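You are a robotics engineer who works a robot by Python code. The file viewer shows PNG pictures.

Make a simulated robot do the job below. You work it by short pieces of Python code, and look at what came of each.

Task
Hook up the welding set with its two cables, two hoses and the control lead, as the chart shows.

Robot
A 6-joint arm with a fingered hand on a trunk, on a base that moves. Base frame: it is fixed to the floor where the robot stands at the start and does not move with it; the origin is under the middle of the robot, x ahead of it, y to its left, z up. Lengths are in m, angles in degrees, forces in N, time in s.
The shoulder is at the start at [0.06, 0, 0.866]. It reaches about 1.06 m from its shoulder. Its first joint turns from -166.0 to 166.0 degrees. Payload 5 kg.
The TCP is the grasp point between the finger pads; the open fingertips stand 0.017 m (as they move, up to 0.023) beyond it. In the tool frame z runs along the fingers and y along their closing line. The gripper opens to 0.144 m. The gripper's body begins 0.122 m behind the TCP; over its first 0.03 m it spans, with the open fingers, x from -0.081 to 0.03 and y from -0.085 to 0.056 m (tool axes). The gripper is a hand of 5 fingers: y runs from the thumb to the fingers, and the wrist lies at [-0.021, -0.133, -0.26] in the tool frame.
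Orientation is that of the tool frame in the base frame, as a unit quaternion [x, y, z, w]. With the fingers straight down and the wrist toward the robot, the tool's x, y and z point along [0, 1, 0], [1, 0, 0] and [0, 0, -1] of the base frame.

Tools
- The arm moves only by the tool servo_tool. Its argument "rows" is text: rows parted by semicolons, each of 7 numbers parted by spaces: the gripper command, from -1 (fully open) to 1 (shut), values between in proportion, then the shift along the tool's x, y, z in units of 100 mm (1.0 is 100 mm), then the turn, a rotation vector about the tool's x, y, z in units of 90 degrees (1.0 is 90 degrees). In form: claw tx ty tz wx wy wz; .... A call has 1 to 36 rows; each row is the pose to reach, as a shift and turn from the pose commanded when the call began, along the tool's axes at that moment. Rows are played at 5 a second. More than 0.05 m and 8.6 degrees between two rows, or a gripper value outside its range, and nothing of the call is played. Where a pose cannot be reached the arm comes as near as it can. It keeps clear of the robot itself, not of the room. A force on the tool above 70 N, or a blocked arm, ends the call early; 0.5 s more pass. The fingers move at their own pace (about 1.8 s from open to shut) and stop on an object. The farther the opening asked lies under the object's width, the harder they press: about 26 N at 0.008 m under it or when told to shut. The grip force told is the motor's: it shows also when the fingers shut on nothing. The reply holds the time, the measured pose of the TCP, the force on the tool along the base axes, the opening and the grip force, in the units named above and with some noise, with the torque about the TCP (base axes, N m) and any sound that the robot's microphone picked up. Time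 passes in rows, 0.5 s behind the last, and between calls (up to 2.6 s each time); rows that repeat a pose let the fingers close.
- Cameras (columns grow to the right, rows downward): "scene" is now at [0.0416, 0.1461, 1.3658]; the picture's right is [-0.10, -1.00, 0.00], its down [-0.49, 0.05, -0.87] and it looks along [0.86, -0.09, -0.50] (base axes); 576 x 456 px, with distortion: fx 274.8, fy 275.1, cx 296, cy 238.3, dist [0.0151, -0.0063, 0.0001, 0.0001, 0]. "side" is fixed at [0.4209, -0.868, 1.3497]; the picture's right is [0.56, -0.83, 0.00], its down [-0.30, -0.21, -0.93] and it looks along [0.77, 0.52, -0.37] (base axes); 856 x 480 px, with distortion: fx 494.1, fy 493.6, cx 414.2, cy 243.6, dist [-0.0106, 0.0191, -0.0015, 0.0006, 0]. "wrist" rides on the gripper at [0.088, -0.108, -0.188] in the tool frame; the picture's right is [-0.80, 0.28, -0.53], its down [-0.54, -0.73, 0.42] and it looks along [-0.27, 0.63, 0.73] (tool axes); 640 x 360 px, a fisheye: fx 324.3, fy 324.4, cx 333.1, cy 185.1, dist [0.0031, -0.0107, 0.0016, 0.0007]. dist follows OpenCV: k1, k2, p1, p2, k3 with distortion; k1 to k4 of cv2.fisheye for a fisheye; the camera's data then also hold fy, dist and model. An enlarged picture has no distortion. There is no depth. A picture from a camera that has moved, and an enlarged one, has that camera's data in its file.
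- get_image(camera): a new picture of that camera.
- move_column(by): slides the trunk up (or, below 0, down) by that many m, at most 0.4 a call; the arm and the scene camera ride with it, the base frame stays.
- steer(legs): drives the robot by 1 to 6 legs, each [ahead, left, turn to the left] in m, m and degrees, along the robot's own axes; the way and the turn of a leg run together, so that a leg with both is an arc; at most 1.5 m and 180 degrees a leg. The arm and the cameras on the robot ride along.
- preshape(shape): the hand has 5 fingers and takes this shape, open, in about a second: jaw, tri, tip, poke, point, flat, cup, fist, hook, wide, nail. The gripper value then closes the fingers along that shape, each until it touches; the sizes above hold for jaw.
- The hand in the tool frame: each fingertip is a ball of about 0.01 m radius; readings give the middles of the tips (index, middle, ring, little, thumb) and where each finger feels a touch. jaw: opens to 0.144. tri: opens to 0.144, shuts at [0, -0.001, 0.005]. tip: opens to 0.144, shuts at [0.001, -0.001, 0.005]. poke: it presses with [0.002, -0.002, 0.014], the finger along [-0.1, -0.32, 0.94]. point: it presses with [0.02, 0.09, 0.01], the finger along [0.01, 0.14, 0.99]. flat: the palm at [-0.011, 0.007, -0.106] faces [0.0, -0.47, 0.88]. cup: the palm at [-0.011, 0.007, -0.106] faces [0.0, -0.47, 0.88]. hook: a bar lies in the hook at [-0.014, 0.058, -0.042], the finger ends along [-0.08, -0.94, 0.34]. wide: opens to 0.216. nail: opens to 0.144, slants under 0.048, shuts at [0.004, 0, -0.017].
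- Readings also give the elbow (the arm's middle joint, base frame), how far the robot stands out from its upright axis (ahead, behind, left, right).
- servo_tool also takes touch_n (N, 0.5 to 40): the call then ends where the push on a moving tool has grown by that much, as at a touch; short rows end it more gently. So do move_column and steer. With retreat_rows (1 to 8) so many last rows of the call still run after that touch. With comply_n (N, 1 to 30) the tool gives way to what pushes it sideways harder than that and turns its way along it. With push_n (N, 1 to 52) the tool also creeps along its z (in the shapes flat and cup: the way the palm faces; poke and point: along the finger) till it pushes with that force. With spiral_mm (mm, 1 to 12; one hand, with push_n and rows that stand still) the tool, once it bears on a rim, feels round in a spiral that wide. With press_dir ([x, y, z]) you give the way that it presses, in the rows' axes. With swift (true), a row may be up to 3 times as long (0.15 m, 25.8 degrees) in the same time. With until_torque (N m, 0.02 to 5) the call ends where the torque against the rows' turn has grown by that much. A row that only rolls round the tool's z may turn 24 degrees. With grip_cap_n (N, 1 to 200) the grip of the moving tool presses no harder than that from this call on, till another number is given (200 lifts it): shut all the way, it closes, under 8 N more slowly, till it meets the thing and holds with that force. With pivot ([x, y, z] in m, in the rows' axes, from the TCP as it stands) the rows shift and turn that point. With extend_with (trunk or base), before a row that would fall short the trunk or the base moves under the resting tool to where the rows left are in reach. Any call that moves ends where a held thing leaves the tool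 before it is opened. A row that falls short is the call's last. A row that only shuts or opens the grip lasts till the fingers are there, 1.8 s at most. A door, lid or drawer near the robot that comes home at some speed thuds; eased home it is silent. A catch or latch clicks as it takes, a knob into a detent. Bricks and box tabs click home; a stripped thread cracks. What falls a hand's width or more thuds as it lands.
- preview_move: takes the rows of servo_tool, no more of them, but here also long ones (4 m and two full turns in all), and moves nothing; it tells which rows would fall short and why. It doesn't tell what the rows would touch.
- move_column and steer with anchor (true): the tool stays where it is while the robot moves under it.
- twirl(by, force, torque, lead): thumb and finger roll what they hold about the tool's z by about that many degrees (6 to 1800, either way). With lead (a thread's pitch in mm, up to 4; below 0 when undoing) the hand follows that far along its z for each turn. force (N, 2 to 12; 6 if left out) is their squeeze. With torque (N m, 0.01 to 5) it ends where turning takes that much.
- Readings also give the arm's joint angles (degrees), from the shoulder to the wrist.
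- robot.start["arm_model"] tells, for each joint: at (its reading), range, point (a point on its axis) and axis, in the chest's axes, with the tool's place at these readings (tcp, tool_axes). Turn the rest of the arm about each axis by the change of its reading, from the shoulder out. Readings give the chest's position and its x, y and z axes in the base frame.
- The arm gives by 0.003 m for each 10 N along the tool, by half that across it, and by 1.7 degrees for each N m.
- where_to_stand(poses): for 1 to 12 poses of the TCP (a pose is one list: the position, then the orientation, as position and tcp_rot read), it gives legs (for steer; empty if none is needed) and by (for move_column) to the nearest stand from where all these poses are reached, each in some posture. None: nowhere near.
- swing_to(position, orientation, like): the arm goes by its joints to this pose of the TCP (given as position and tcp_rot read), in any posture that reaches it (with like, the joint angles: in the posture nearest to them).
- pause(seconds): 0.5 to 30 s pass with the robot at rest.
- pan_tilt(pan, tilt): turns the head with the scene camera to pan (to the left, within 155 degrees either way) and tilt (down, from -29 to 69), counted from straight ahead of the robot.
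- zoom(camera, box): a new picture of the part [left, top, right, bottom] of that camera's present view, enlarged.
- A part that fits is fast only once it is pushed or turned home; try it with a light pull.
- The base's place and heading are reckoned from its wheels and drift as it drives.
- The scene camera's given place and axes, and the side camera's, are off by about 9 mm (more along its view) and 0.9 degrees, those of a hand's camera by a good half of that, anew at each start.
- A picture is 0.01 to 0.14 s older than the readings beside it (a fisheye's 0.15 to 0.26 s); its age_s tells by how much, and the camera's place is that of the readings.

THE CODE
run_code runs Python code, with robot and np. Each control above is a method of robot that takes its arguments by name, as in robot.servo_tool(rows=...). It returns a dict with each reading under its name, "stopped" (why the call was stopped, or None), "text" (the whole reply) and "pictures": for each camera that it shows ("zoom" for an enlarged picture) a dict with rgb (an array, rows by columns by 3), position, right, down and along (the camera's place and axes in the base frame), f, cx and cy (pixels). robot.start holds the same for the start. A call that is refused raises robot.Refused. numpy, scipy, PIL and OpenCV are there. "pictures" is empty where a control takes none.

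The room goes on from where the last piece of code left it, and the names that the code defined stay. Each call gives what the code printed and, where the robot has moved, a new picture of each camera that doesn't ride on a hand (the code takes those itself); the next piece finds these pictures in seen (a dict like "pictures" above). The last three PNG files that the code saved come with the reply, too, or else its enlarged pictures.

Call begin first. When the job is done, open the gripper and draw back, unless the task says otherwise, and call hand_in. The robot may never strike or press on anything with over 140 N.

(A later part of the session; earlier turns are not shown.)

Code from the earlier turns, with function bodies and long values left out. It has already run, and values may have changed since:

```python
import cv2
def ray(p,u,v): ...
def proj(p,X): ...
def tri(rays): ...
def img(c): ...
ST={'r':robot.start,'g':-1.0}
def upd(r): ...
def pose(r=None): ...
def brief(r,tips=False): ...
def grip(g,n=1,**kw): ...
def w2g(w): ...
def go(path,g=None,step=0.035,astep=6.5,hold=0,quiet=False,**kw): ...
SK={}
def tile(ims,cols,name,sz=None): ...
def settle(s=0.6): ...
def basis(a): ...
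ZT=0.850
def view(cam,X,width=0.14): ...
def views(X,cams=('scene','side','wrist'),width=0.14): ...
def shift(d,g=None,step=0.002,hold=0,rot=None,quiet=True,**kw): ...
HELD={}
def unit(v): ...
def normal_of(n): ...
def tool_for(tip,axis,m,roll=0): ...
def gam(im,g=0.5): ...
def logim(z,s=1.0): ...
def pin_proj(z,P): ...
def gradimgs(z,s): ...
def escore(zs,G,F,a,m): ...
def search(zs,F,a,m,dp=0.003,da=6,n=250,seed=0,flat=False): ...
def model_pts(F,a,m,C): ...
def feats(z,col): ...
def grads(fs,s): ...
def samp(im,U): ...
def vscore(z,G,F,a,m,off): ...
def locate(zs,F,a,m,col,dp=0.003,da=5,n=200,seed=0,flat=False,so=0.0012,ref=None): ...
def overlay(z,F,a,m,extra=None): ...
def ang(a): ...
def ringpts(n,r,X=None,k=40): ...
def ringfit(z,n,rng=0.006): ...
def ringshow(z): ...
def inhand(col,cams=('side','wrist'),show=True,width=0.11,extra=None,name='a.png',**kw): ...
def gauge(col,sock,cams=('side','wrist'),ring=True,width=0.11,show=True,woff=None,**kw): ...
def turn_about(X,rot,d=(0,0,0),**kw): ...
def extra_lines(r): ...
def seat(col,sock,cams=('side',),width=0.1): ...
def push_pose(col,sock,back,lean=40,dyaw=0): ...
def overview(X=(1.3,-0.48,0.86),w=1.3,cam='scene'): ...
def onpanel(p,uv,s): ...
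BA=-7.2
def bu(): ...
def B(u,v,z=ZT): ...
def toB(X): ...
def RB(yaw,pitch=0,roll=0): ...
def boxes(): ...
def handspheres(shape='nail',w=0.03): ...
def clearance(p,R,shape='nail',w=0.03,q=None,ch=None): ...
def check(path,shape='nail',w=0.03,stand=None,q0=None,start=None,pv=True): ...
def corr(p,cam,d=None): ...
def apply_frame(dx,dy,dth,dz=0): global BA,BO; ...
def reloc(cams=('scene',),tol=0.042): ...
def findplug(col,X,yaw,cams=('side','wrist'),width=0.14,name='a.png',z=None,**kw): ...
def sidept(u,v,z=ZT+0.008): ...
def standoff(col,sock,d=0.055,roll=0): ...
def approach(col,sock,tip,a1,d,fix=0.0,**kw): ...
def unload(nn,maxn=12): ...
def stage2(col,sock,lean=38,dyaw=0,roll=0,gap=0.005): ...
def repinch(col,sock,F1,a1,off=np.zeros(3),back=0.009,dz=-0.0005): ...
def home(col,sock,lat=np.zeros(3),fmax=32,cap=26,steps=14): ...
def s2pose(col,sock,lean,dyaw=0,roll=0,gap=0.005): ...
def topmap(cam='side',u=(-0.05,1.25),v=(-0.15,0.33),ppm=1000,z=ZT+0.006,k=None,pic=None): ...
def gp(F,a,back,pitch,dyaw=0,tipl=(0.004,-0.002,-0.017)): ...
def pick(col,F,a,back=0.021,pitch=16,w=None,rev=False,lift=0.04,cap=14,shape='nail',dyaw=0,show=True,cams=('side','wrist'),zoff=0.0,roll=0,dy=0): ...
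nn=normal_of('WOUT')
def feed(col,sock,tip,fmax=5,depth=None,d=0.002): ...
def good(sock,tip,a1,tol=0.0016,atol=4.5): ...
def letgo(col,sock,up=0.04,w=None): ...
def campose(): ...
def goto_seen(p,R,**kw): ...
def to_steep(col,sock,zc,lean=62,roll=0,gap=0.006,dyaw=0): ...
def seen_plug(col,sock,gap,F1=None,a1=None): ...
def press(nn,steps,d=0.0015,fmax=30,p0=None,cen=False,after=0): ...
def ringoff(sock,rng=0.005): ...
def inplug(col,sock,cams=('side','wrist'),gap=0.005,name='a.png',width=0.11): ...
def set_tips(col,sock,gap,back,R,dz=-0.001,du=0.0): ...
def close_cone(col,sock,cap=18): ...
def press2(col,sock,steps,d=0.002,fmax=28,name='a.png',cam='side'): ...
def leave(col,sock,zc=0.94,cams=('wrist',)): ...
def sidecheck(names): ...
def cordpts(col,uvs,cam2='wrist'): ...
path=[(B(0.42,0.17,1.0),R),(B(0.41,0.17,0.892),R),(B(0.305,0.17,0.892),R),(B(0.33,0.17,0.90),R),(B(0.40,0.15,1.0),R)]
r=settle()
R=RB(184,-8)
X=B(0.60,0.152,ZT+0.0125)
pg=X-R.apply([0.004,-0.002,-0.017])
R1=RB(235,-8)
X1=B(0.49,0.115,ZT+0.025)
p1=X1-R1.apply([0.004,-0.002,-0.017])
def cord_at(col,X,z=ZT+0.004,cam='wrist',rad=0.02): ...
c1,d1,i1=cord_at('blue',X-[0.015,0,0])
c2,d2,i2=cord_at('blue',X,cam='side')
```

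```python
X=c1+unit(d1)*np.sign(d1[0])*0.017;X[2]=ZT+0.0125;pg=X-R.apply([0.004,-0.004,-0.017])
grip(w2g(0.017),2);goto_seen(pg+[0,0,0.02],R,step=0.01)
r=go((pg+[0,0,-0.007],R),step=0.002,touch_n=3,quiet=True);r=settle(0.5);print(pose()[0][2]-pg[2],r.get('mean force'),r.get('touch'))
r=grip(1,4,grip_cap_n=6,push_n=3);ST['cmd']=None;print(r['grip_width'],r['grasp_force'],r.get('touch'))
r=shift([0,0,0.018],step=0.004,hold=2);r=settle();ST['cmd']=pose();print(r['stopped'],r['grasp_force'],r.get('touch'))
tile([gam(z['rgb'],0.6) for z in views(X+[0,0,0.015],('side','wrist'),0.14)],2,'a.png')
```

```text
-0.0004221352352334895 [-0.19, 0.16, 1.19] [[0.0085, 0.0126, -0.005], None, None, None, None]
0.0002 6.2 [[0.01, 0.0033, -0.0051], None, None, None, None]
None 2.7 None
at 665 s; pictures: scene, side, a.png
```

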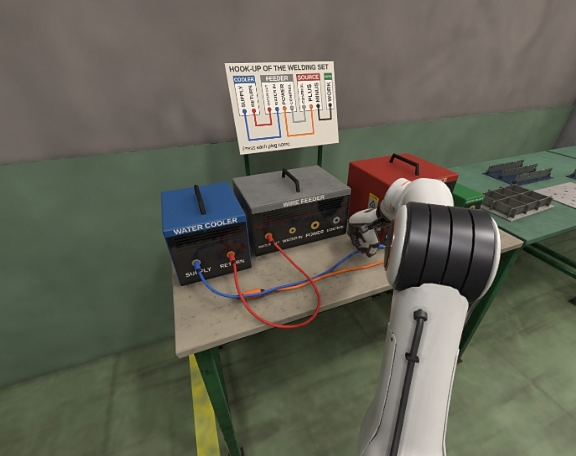

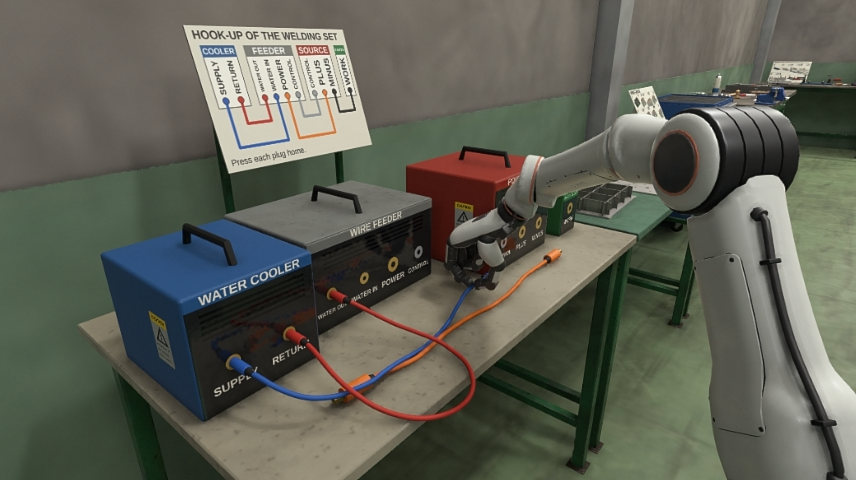

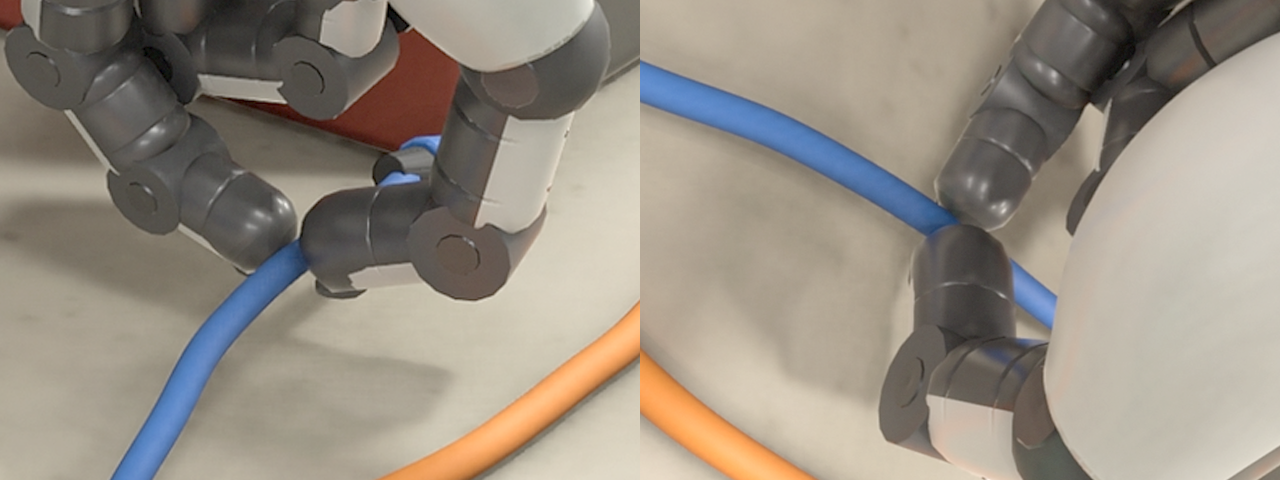

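```python
import inspect
print(pose(), toB(pose()[0]))
print(p1,toB(p1))
```

```text
(array([ 1.317 , -0.4511,  0.8638]), Rotation.from_matrix(array([[-0.9894,  0.0522,  0.1356],
                            [ 0.0516,  0.9986, -0.0075],
                            [-0.1358, -0.0005, -0.9907]]))) [0.6073 0.1545 0.8638]
[ 1.1985 -0.4699  0.8587] [0.492  0.1213 0.8587]
at 665 s; pictures: none, as the robot has not moved
```

```python
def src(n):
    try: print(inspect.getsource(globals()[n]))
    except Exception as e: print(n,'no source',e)
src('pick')
ims=[robot.get_image(camera=c)['pictures'][c]['rgb'] for c in ('scene','side','wrist')]
from PIL import Image
for c,i in zip(('scene','side','wrist'),ims):
    Image.fromarray(i).resize((i.shape[1]*3//2,i.shape[0]*3//2),Image.LANCZOS).save(c+'_.png')
```

```text
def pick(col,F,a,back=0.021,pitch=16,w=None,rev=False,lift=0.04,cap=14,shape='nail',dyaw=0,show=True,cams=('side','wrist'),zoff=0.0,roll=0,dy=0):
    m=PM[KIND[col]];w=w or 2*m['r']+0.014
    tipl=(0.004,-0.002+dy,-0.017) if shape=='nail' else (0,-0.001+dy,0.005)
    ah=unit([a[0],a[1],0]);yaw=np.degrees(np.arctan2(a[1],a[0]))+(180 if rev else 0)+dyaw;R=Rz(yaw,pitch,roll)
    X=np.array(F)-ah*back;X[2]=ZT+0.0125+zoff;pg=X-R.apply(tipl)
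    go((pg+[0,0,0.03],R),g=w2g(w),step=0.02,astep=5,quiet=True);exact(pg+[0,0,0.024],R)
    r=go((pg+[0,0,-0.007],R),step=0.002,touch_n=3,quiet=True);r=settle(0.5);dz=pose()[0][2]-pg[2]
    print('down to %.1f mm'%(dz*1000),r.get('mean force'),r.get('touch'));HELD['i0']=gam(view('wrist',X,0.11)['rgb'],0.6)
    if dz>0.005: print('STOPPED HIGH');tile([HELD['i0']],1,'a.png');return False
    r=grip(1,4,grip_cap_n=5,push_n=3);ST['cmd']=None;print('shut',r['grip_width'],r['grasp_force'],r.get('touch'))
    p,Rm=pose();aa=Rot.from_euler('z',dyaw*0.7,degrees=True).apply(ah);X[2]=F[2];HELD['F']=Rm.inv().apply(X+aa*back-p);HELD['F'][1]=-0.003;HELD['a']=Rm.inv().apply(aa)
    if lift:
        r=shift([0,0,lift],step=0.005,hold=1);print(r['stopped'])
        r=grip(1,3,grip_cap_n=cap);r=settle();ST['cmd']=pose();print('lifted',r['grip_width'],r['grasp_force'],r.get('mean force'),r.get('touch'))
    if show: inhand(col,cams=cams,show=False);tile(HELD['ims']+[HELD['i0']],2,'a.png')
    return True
at 665 s; pictures: scene_.png, side_.png, wrist_.png
```

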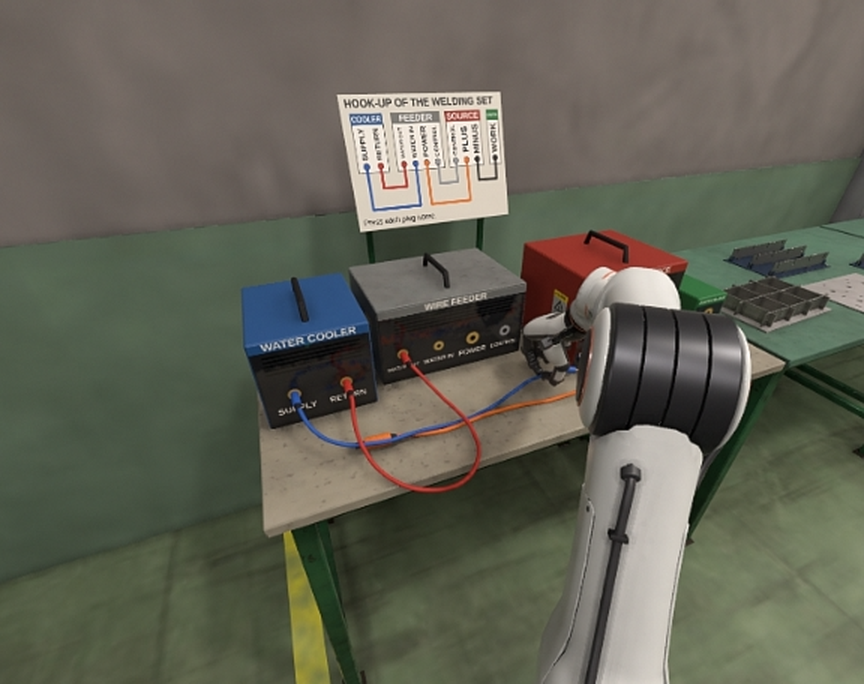

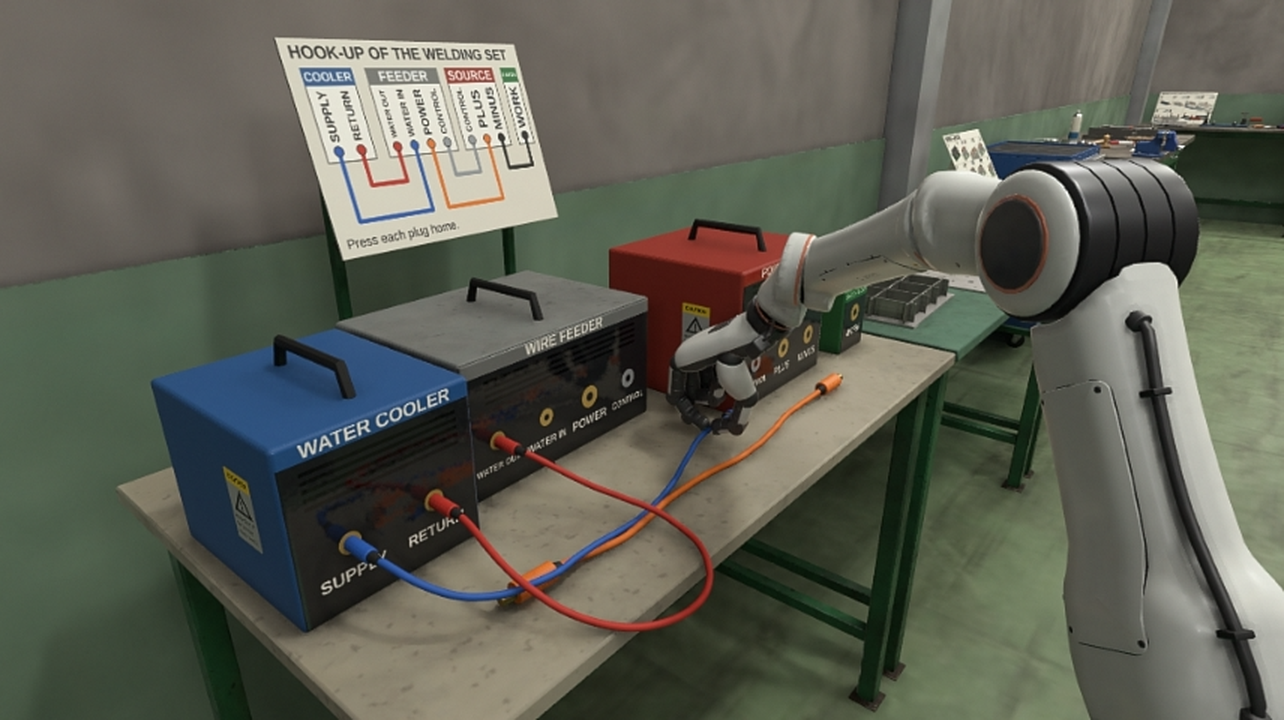

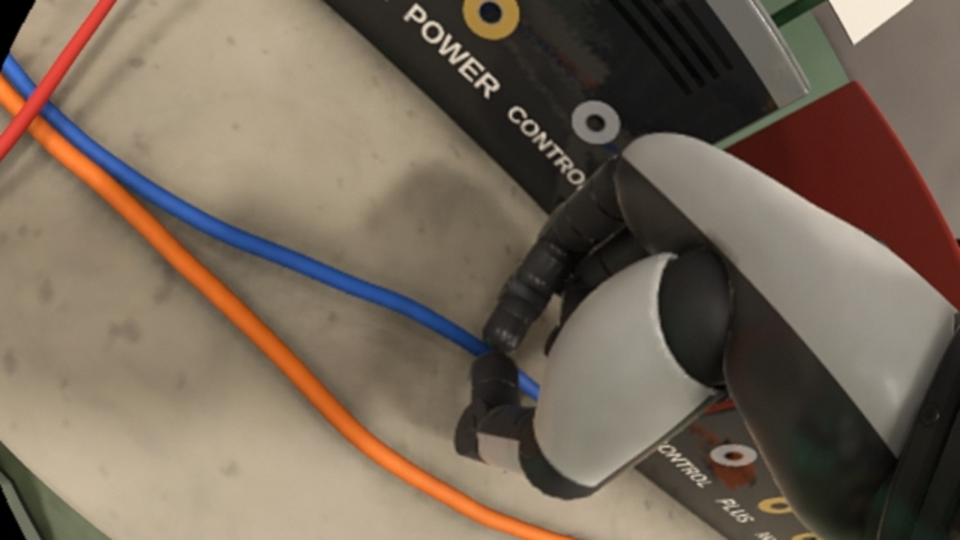

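```python
settle();ST['cmd']=pose()
U,V=bu()
r=shift(-U*0.05-V*0.012+[0,0,0.003],step=0.006,touch_n=8);print(r['stopped'],r['grip_width'],r['wrist_force'])
settle()
i0=topmap('side',u=(0.1,0.9),v=(-0.1,0.35))
check([(p1,R1)])
r=go((p1,R1),step=0.008,astep=3,touch_n=8,quiet=True);print(r['stopped']);r=settle();brief(r,True)
i1=topmap('side',u=(0.1,0.9),v=(-0.1,0.35))
tile([i0,i1,img('wrist')['rgb']],2,'a.png')
```

```text
None 0.0 [-0.5, -0.3, -0.3]
[0.492 0.121 0.859] [  35.   25.   88.   18.   80. -134.] min|j6| 47 maxj4 96 (0.056, 'curled', 'table') 
every row is in reach
None
position: [1.1986, -0.4697, 0.8595] | tcp_rot: [-0.404, 0.912, 0.029, 0.066] | wrist_force: [-0.2, 0.6, 1.1] | torque: [-0.01, -0.01, -0.02] | grip_width: 0.0 | grasp_force: 3.1 | joint angles: [35.0, 24.7, 0.0, 88.2, 18.8, 79.3, -134.3] | stopped: None
    mean force: [0.2, 0.4, -0.37]
    fingertips: [[0.0052, 0.01, -0.0147], [-0.0121, -0.0049, -0.0759], [-0.0354, -0.0081, -0.0869], [-0.0521, -0.0095, -0.0951], [0.0024, -0.0127, -0.0168]]
    stops so far: 1, the hardest at 119 N
at 673 s; pictures: scene, side, a.png
```

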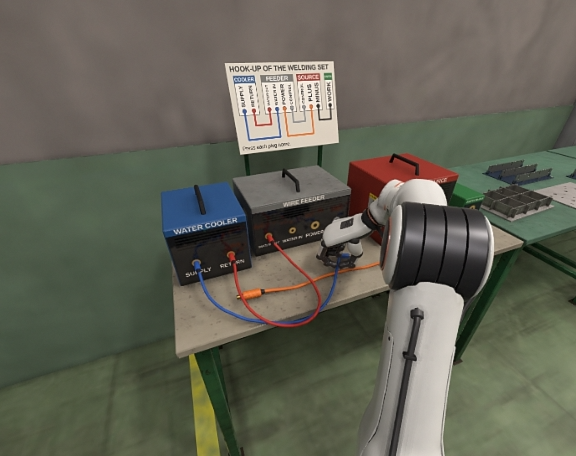

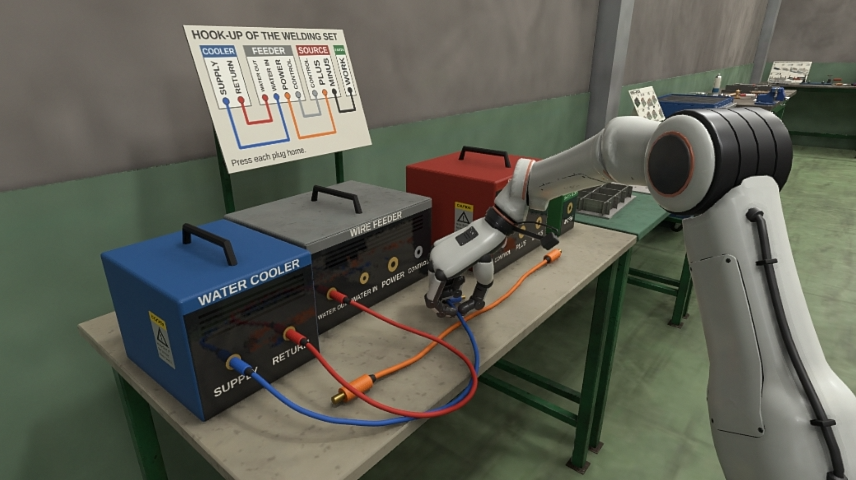

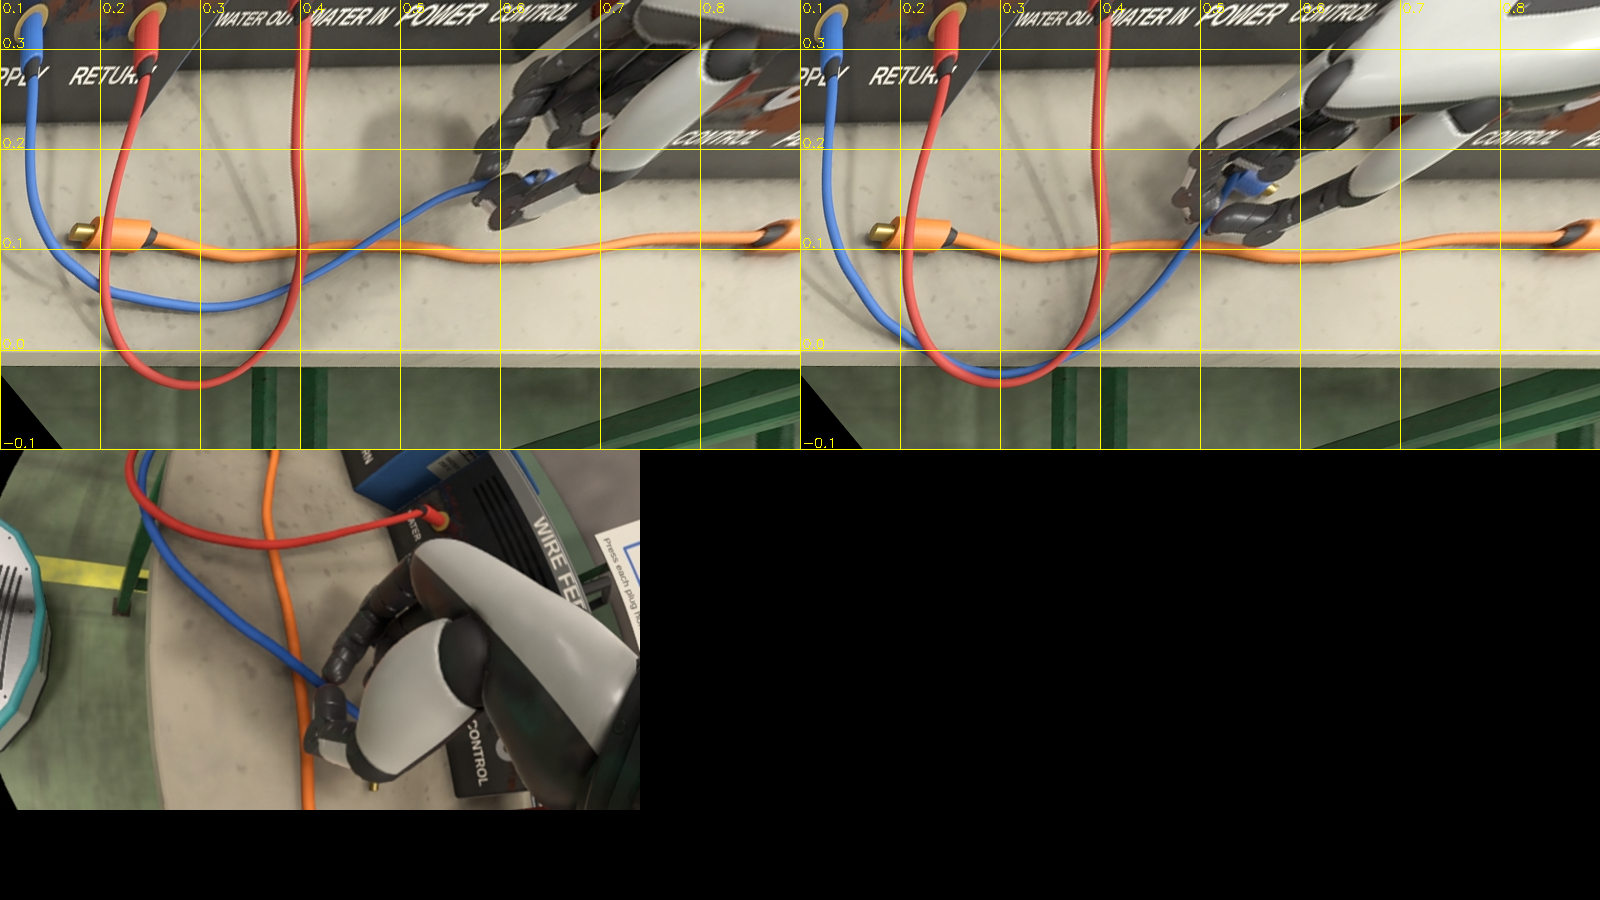

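```python
X=B(0.545,0.16,ZT+0.01)
zs=views(X,('side','scene','wrist'),0.2)
tile([gam(z['rgb'],0.6) for z in zs],2,'a.png')
```

```text
at 673 s; pictures: a.png
```

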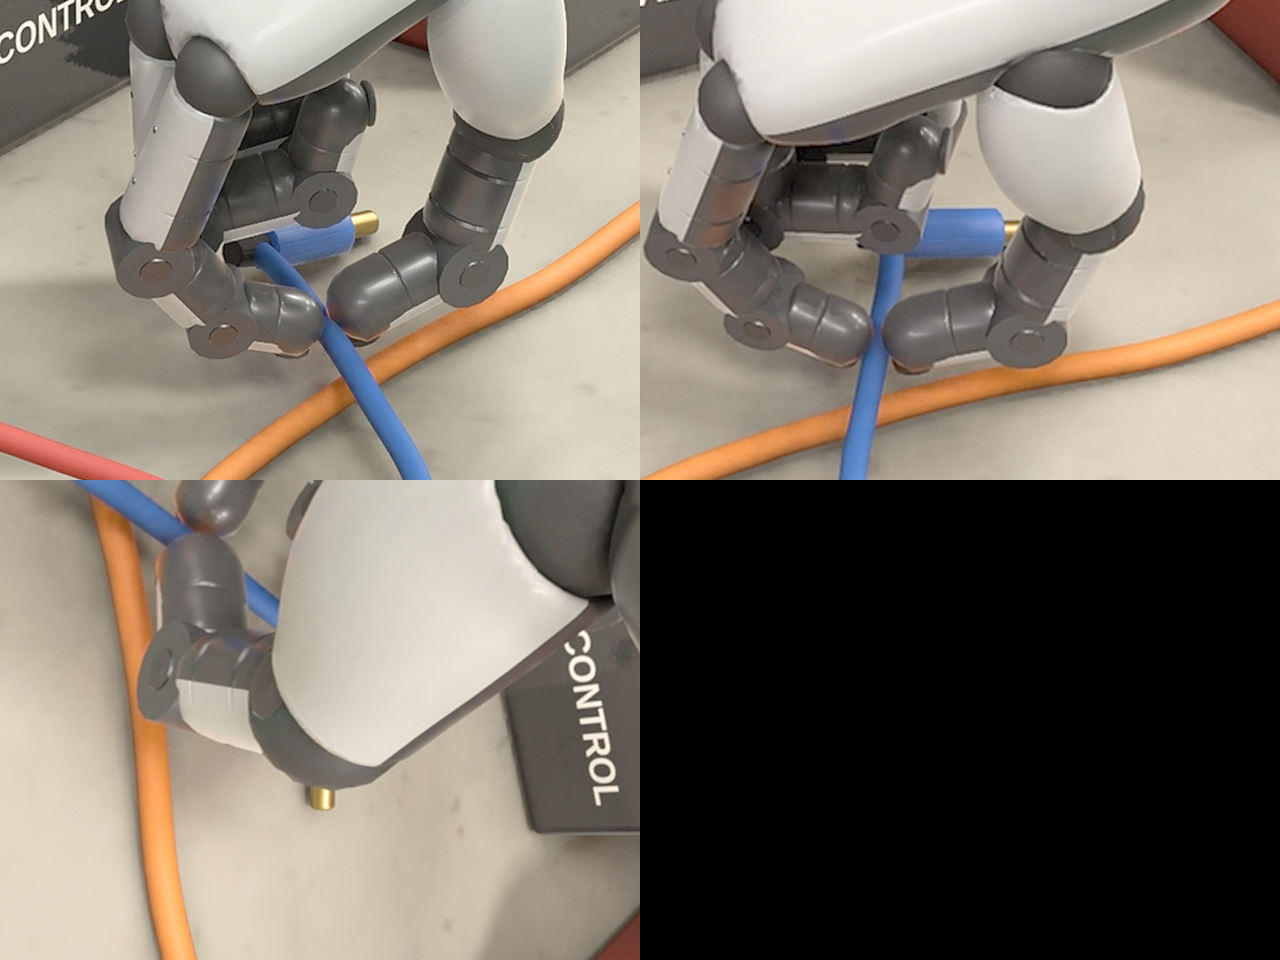

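```python
ims=[]
for k in range(3):
    r=shift([0,0,0.02],step=0.005,hold=1);settle()
    X=pose()[0]+pose()[1].apply([-0.04,0,-0.01]);X[2]-=0.03
    ims+=[gam(view('side',X,0.22)['rgb'],0.6)]
zs=views(X,('scene','wrist'),0.22)
tile(ims+[gam(z['rgb'],0.6) for z in zs],3,'a.png',sz=(533,400))
print(toB(pose()[0]))
```

```text
[0.4912 0.1237 0.9176]
at 680 s; pictures: scene, side, a.png
```

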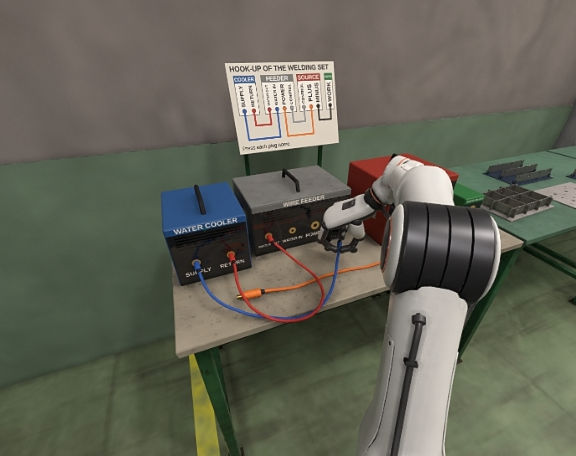

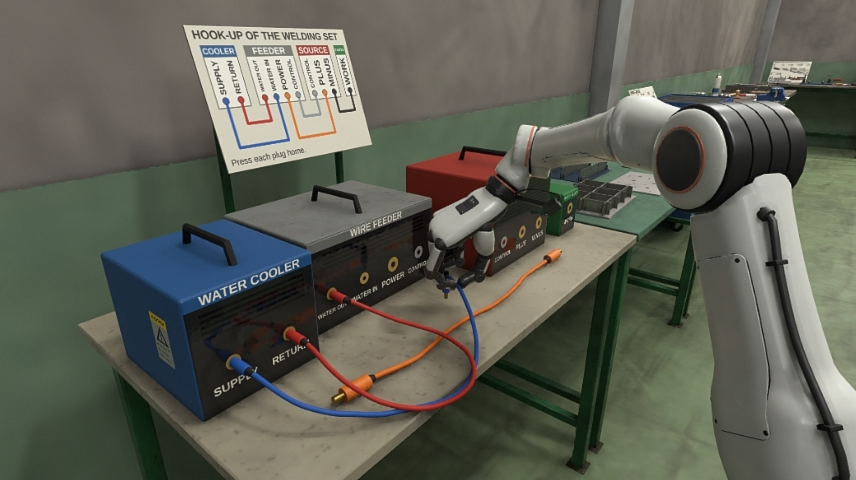

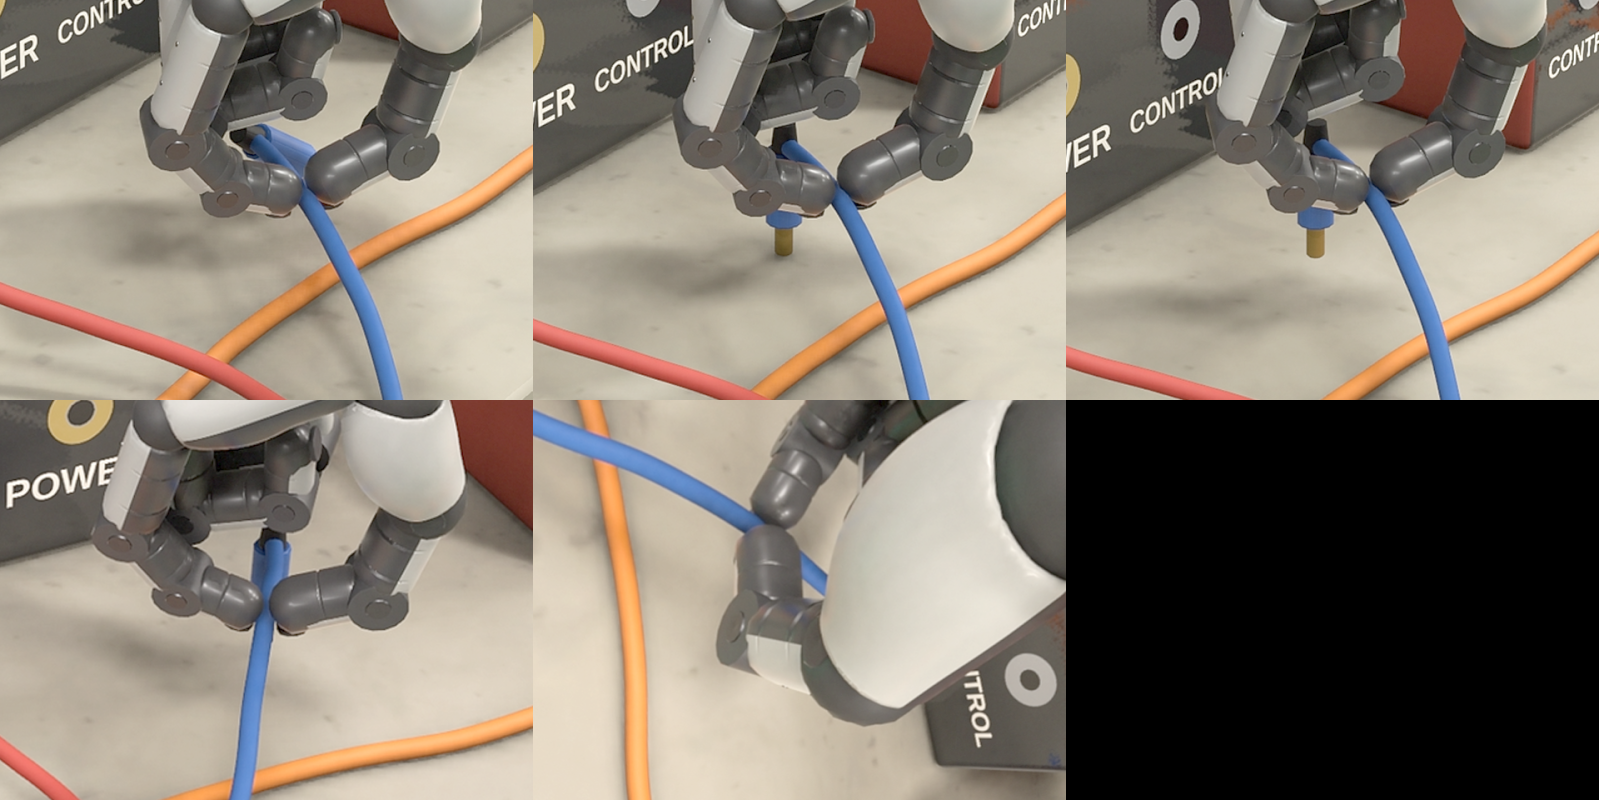

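```python
zs3=views(X,('side','scene'),0.22)
piv,res=tri([ray(zs3[0],(1319-1066)*1.2,146*1.2),ray(zs3[1],272*1.2,146*1.2)])[:2]
print(toB(piv),res)
o,d=ray(zs3[0],(1315-1066)*1.2,255*1.2);t=((piv-o)[:2]@d[:2])/(d[:2]@d[:2]);print(toB(o+d*t))
p,R=pose();print(R.inv().apply(piv-p))
```

```text
[0.5214 0.1678 0.9204] [0.0005556056486509699, 0.0005556056486509267]
[0.5206 0.1688 0.8698]
[-0.0532  0.0007  0.005 ]
at 681 s; pictures: 1317_zoom.png, 1319_zoom.png
```

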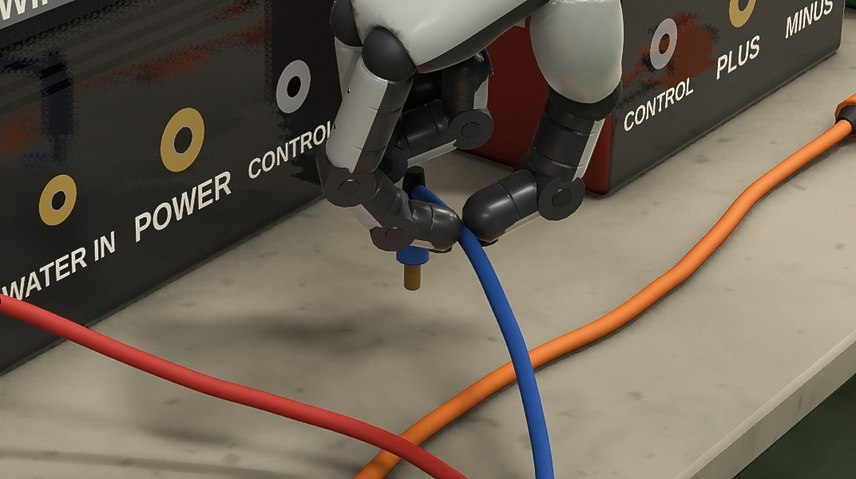

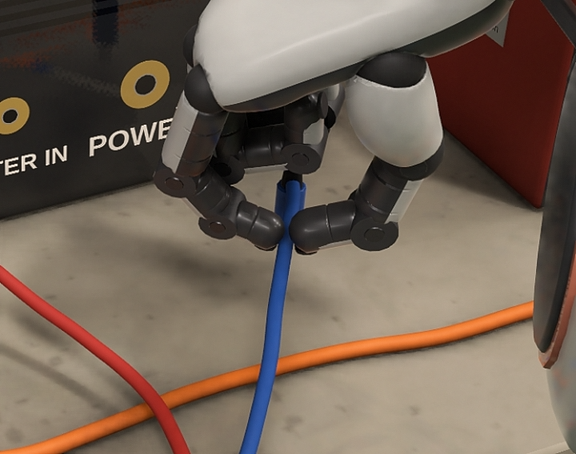

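```python
settle();ST['cmd']=pose();p,R=pose();U,V=bu()
dirv=U*np.cos(np.radians(98))+V*np.sin(np.radians(98))
pa=p+dirv*0.045+[0,0,-0.008];pb=p+dirv*0.045+[0,0,-0.0205]
path=[(pa,R),(pb,R)]
for s,h in ((0.012,0.0475),(0.024,0.043),(0.034,0.036),(0.043,0.026),(0.049,0.015),(0.052,0.007)):
    path.append((pb-dirv*s+[0,0,h-0.05],R))
check(path)
r=go(path[:1],step=0.005,quiet=True,touch_n=6);print(r['stopped']);settle(1.5)
r=go(path[1:],step=0.004,quiet=True,touch_n=6);print(r['stopped']);settle();print(toB(pose()[0]))
X=B(0.52,0.18,ZT+0.01)
zs=views(X,('side','scene','wrist'),0.2)
tile([gam(z['rgb'],0.6) for z in zs],2,'a.png')
```

```text
[0.485 0.168 0.91 ] [  32.   28.   75.   14.   85. -128.] min|j6| 85 maxj4 79 (0.038, 'curled', 'feeder') 
[0.485 0.168 0.897] [  32.   29.   77.   15.   84. -128.] min|j6| 84 maxj4 77 (0.038, 'curled', 'feeder') 
[0.487 0.156 0.895] [  33.   27.   79.   16.   83. -130.] min|j6| 83 maxj4 79 (0.05, 'curled', 'feeder') 
[0.488 0.145 0.89 ] [  33.   26.   82.   16.   83. -131.] min|j6| 83 maxj4 82 (0.062, 'curled', 'feeder') 
[0.49  0.135 0.883] [  34.   25.   84.   17.   82. -132.] min|j6| 82 maxj4 84 (0.072, 'curled', 'feeder') 
[0.491 0.126 0.873] [  35.   25.   86.   18.   81. -133.] min|j6| 81 maxj4 86 (0.07, 'curled', 'table') 
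[0.492 0.12  0.862] [  35.   24.   88.   18.   79. -134.] min|j6| 79 maxj4 88 (0.059, 'curled', 'table') 
[0.492 0.117 0.854] [  35.   24.   89.   19.   79. -135.] min|j6| 79 maxj4 89 (0.051, 'curled', 'table') 
every row is in reach
None
None
[0.493  0.1162 0.8542]
at 692 s; pictures: scene, side, a.png
```

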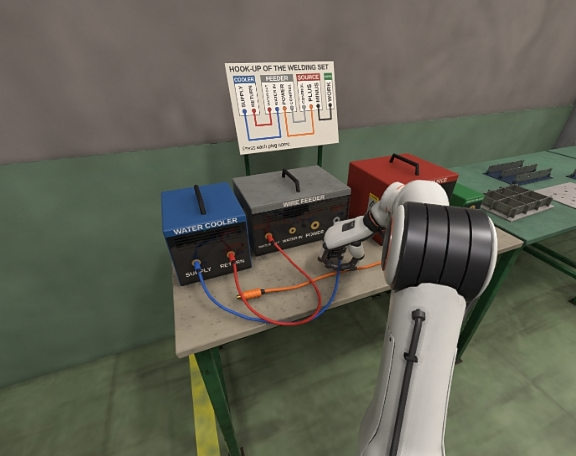

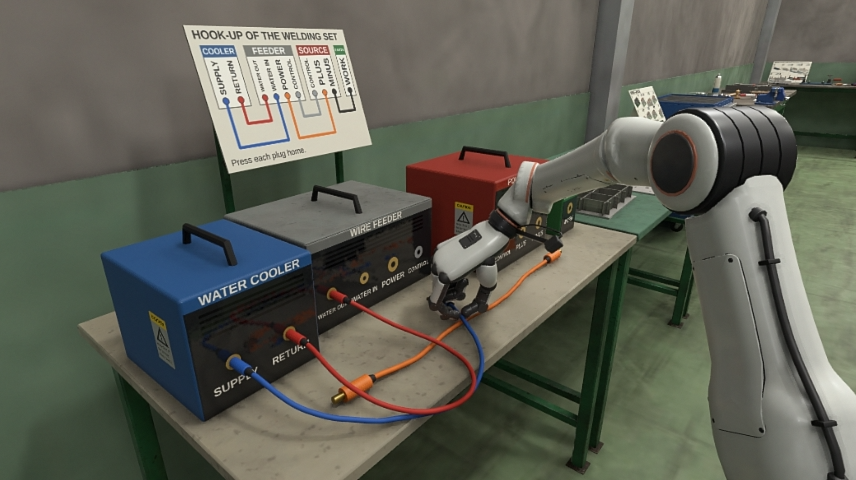

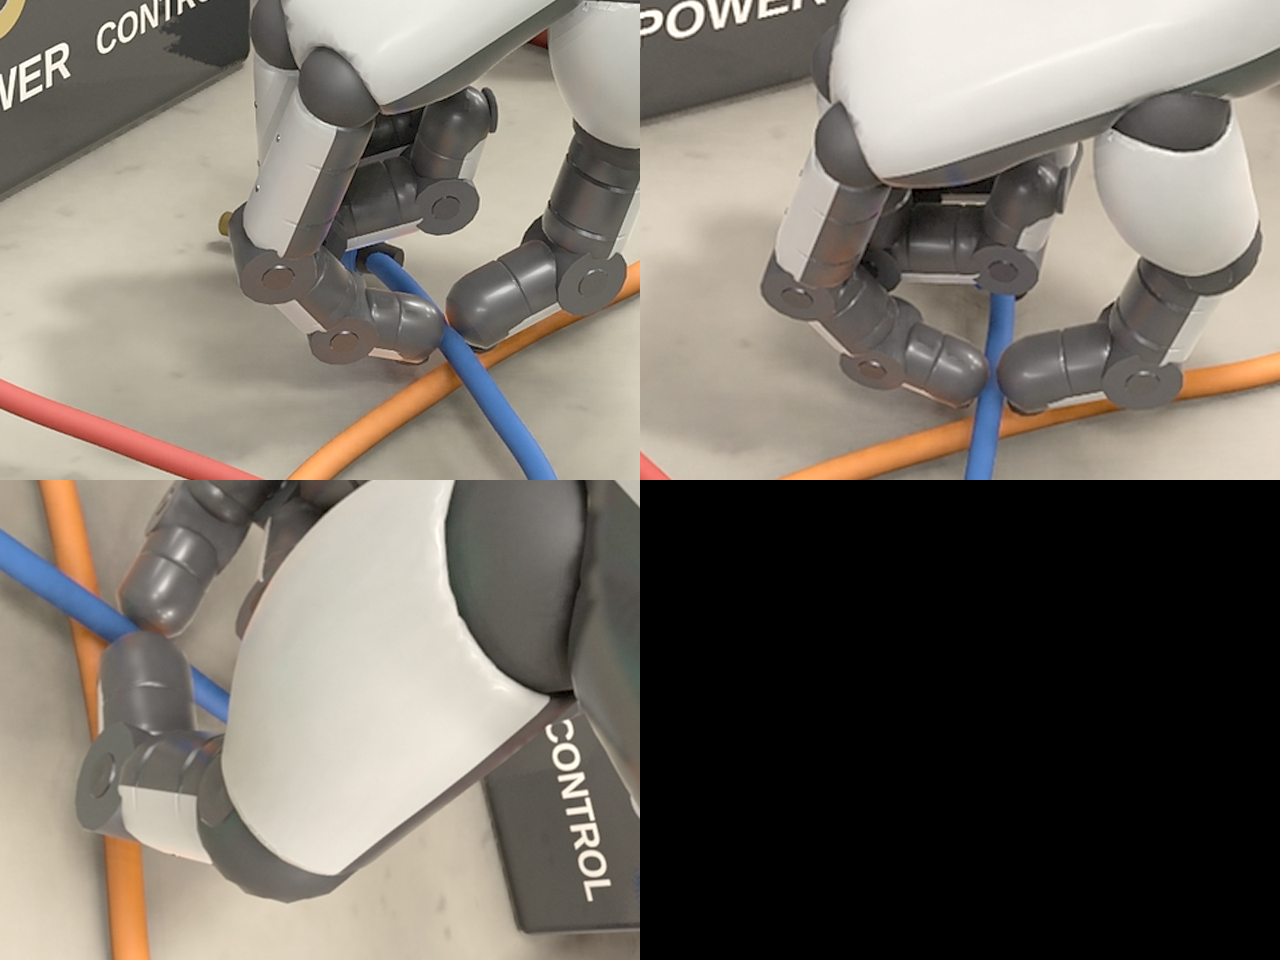

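```python
r=grip(w2g(0.014),2,grip_cap_n=200);r=grip(w2g(0.027),2);settle(0.5)
r=shift([0,0,0.06],step=0.01);settle(1)
X=B(0.52,0.18,ZT+0.01)
zs=views(X,('side','scene'),0.25)
tile([gam(z['rgb'],0.6) for z in zs],2,'a.png')
```

```text
at 697 s; pictures: scene, side, a.png
```

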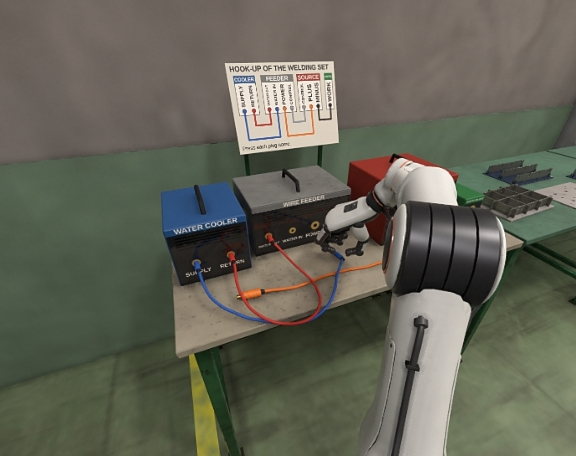

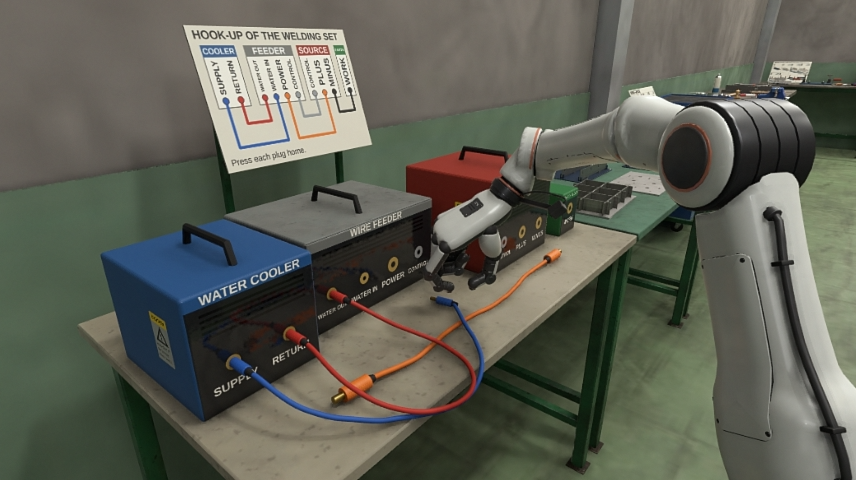

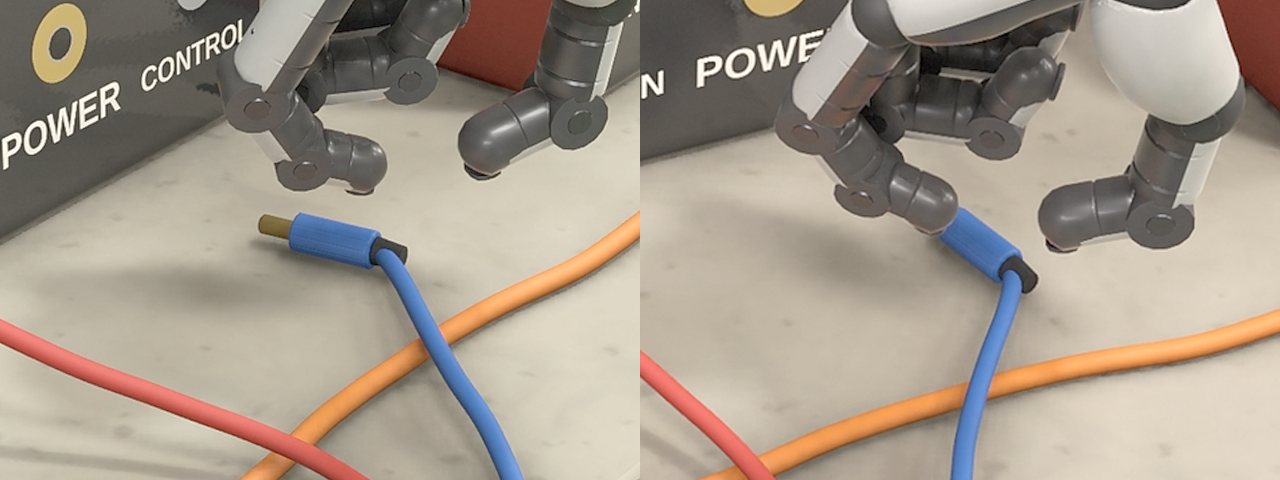

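```python
F,a=findplug('blue',B(0.517,0.18,0),108,cams=('side','scene'),name=None)
pg,Rg=gp(F,a,0.024,8)
settle();ST['cmd']=pose()
path=[(pose()[0]+[0,0,0.02],RB(170,0)),(pg+[0,0,0.06],Rg)]
HELD['F']=np.array([0.028,-0.003,-0.012]);HELD['a']=Rg.inv().apply(a)
q=check(path+[(pg,Rg),(pg+[0,0,0.07],Rg),standoff('blue','WIN',0.05,roll=25),standoff('blue','WIN',-0.012,roll=25)])
print('roll40');check([standoff('blue','WIN',0.05,roll=42),standoff('blue','WIN',-0.012,roll=42)],pv=False,q0=q,start=(pg+[0,0,0.07],Rg))
go(path,step=0.02,astep=5,quiet=True);settle(1)
F,a=findplug('blue',F-a*0.017,108)
```

```text
blue [0.5231 0.1934 0.8578] yaw 99.4 pitch -1.1 (array([0.58, 0.26]), array([ 1.1, -0. ]))
[0.493 0.115 0.935] [ 29.   6. 102.   9.  45. -46.] min|j6| 45 maxj4 102 (0.093, 'curled', 'feeder') 
[0.529 0.168 0.905] [ 15.  18.  93. -54.  60.  69.] min|j6| 37 maxj4 104 (0.073, 'camera', 'feeder') 
[0.529 0.168 0.845] [ 15.  21.  97. -57.  53.  78.] min|j6| 53 maxj4 97 (0.039, 'curled', 'table') 
[0.529 0.168 0.915] [ 15.  17.  92. -54.  61.  67.] min|j6| 56 maxj4 96 (0.051, 'camera', 'feeder') 
[0.4   0.191 0.91 ] [ 12.  21.  82. -33.  78.  60.] min|j6| 65 maxj4 89 (0.074, 'index', 'feeder') 
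[0.399 0.253 0.91 ] [ 11.  32.  66. -35.  85.  58.] min|j6| 80 maxj4 77 (0.012, 'index', 'feeder') 
every row is in reach
roll40
[0.396 0.191 0.912] [ 20.  26.  76. -18.  87.  45.] min|j6| 66 maxj4 87 (0.067, 'curled', 'table') 
[0.394 0.253 0.912] [ 18.  37.  59. -21.  94.  45.] min|j6| 89 maxj4 71 (0.012, 'index', 'feeder') 
blue [0.5239 0.1898 0.8589] yaw 101.1 pitch -0.2 (array([0.53, 0.46]), array([-3.3,  0.3]))
at 705 s; pictures: scene, side, a.png
```

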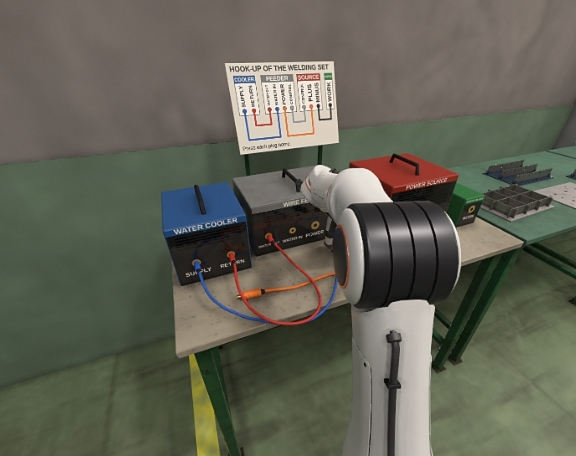

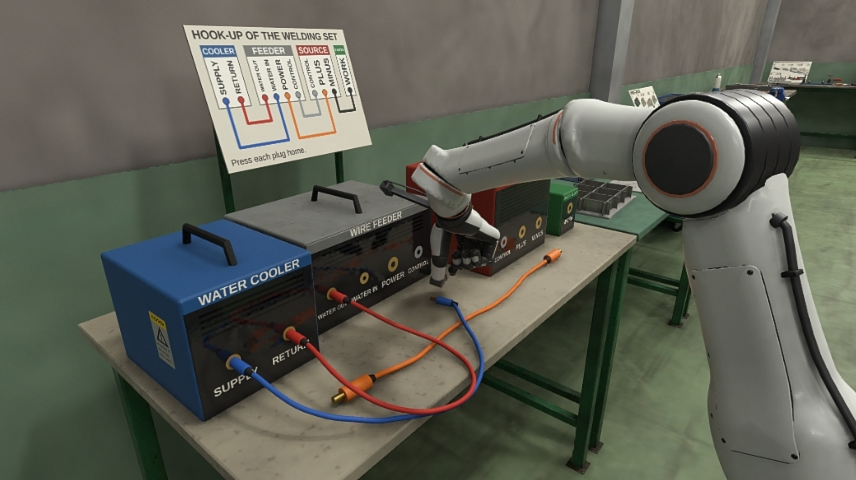

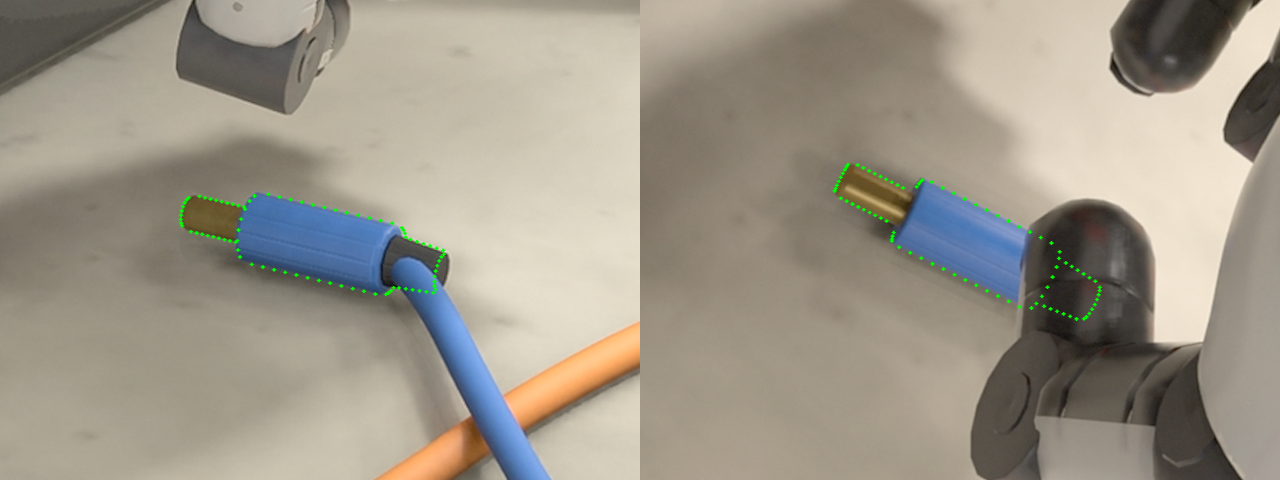

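```python
ok=pick('blue',F,a,back=0.023,pitch=8,w=0.027,lift=0.015,cap=5,show=False)
if ok:
    for c in (9,14,18):
        r=grip(1,5,grip_cap_n=c);print(c,r['grip_width'],r['grasp_force'],r.get('touch'))
    settle();ST['cmd']=pose()
    inhand('blue',show=False);tile(HELD['ims']+[HELD['i0']],2,'a.png')
```

```text
err [ 1.6175 -0.9801  0.0912] [-0.27 -0.53  0.06]
down to -0.4 mm [-0.07, -0.24, 0.86] [None, None, None, None, [-0.0016, -0.0163, -0.0057]]
shut 0.0125 5.0 [[0.0042, 0.0089, -0.0141], None, None, None, [0.0005, -0.0095, -0.016]]
None
lifted 0.0121 4.8 [-0.13, -0.23, -0.11] [[0.0051, 0.007, -0.0152], None, None, None, [0.0016, -0.009, -0.0162]]
9 0.0097 8.8 [[0.0052, 0.0072, -0.0151], None, None, None, [0.0021, -0.0084, -0.0159]]
14 0.0094 13.4 [[0.0055, 0.0062, -0.0144], None, None, None, [0.0025, -0.0094, -0.0145]]
18 0.0085 17.7 [[0.0052, 0.0055, -0.0151], None, None, None, [0.0031, -0.0096, -0.0152]]
in hand [ 0.0246 -0.0019 -0.0126] [0.989  0.0046 0.1476] world [ 1.241  -0.408   0.8718] yaw 93.9 pitch 0.0 (array([0.26, 0.45]), array([-2.5,  0.6]))
at 721 s; pictures: scene, side, a.png
```

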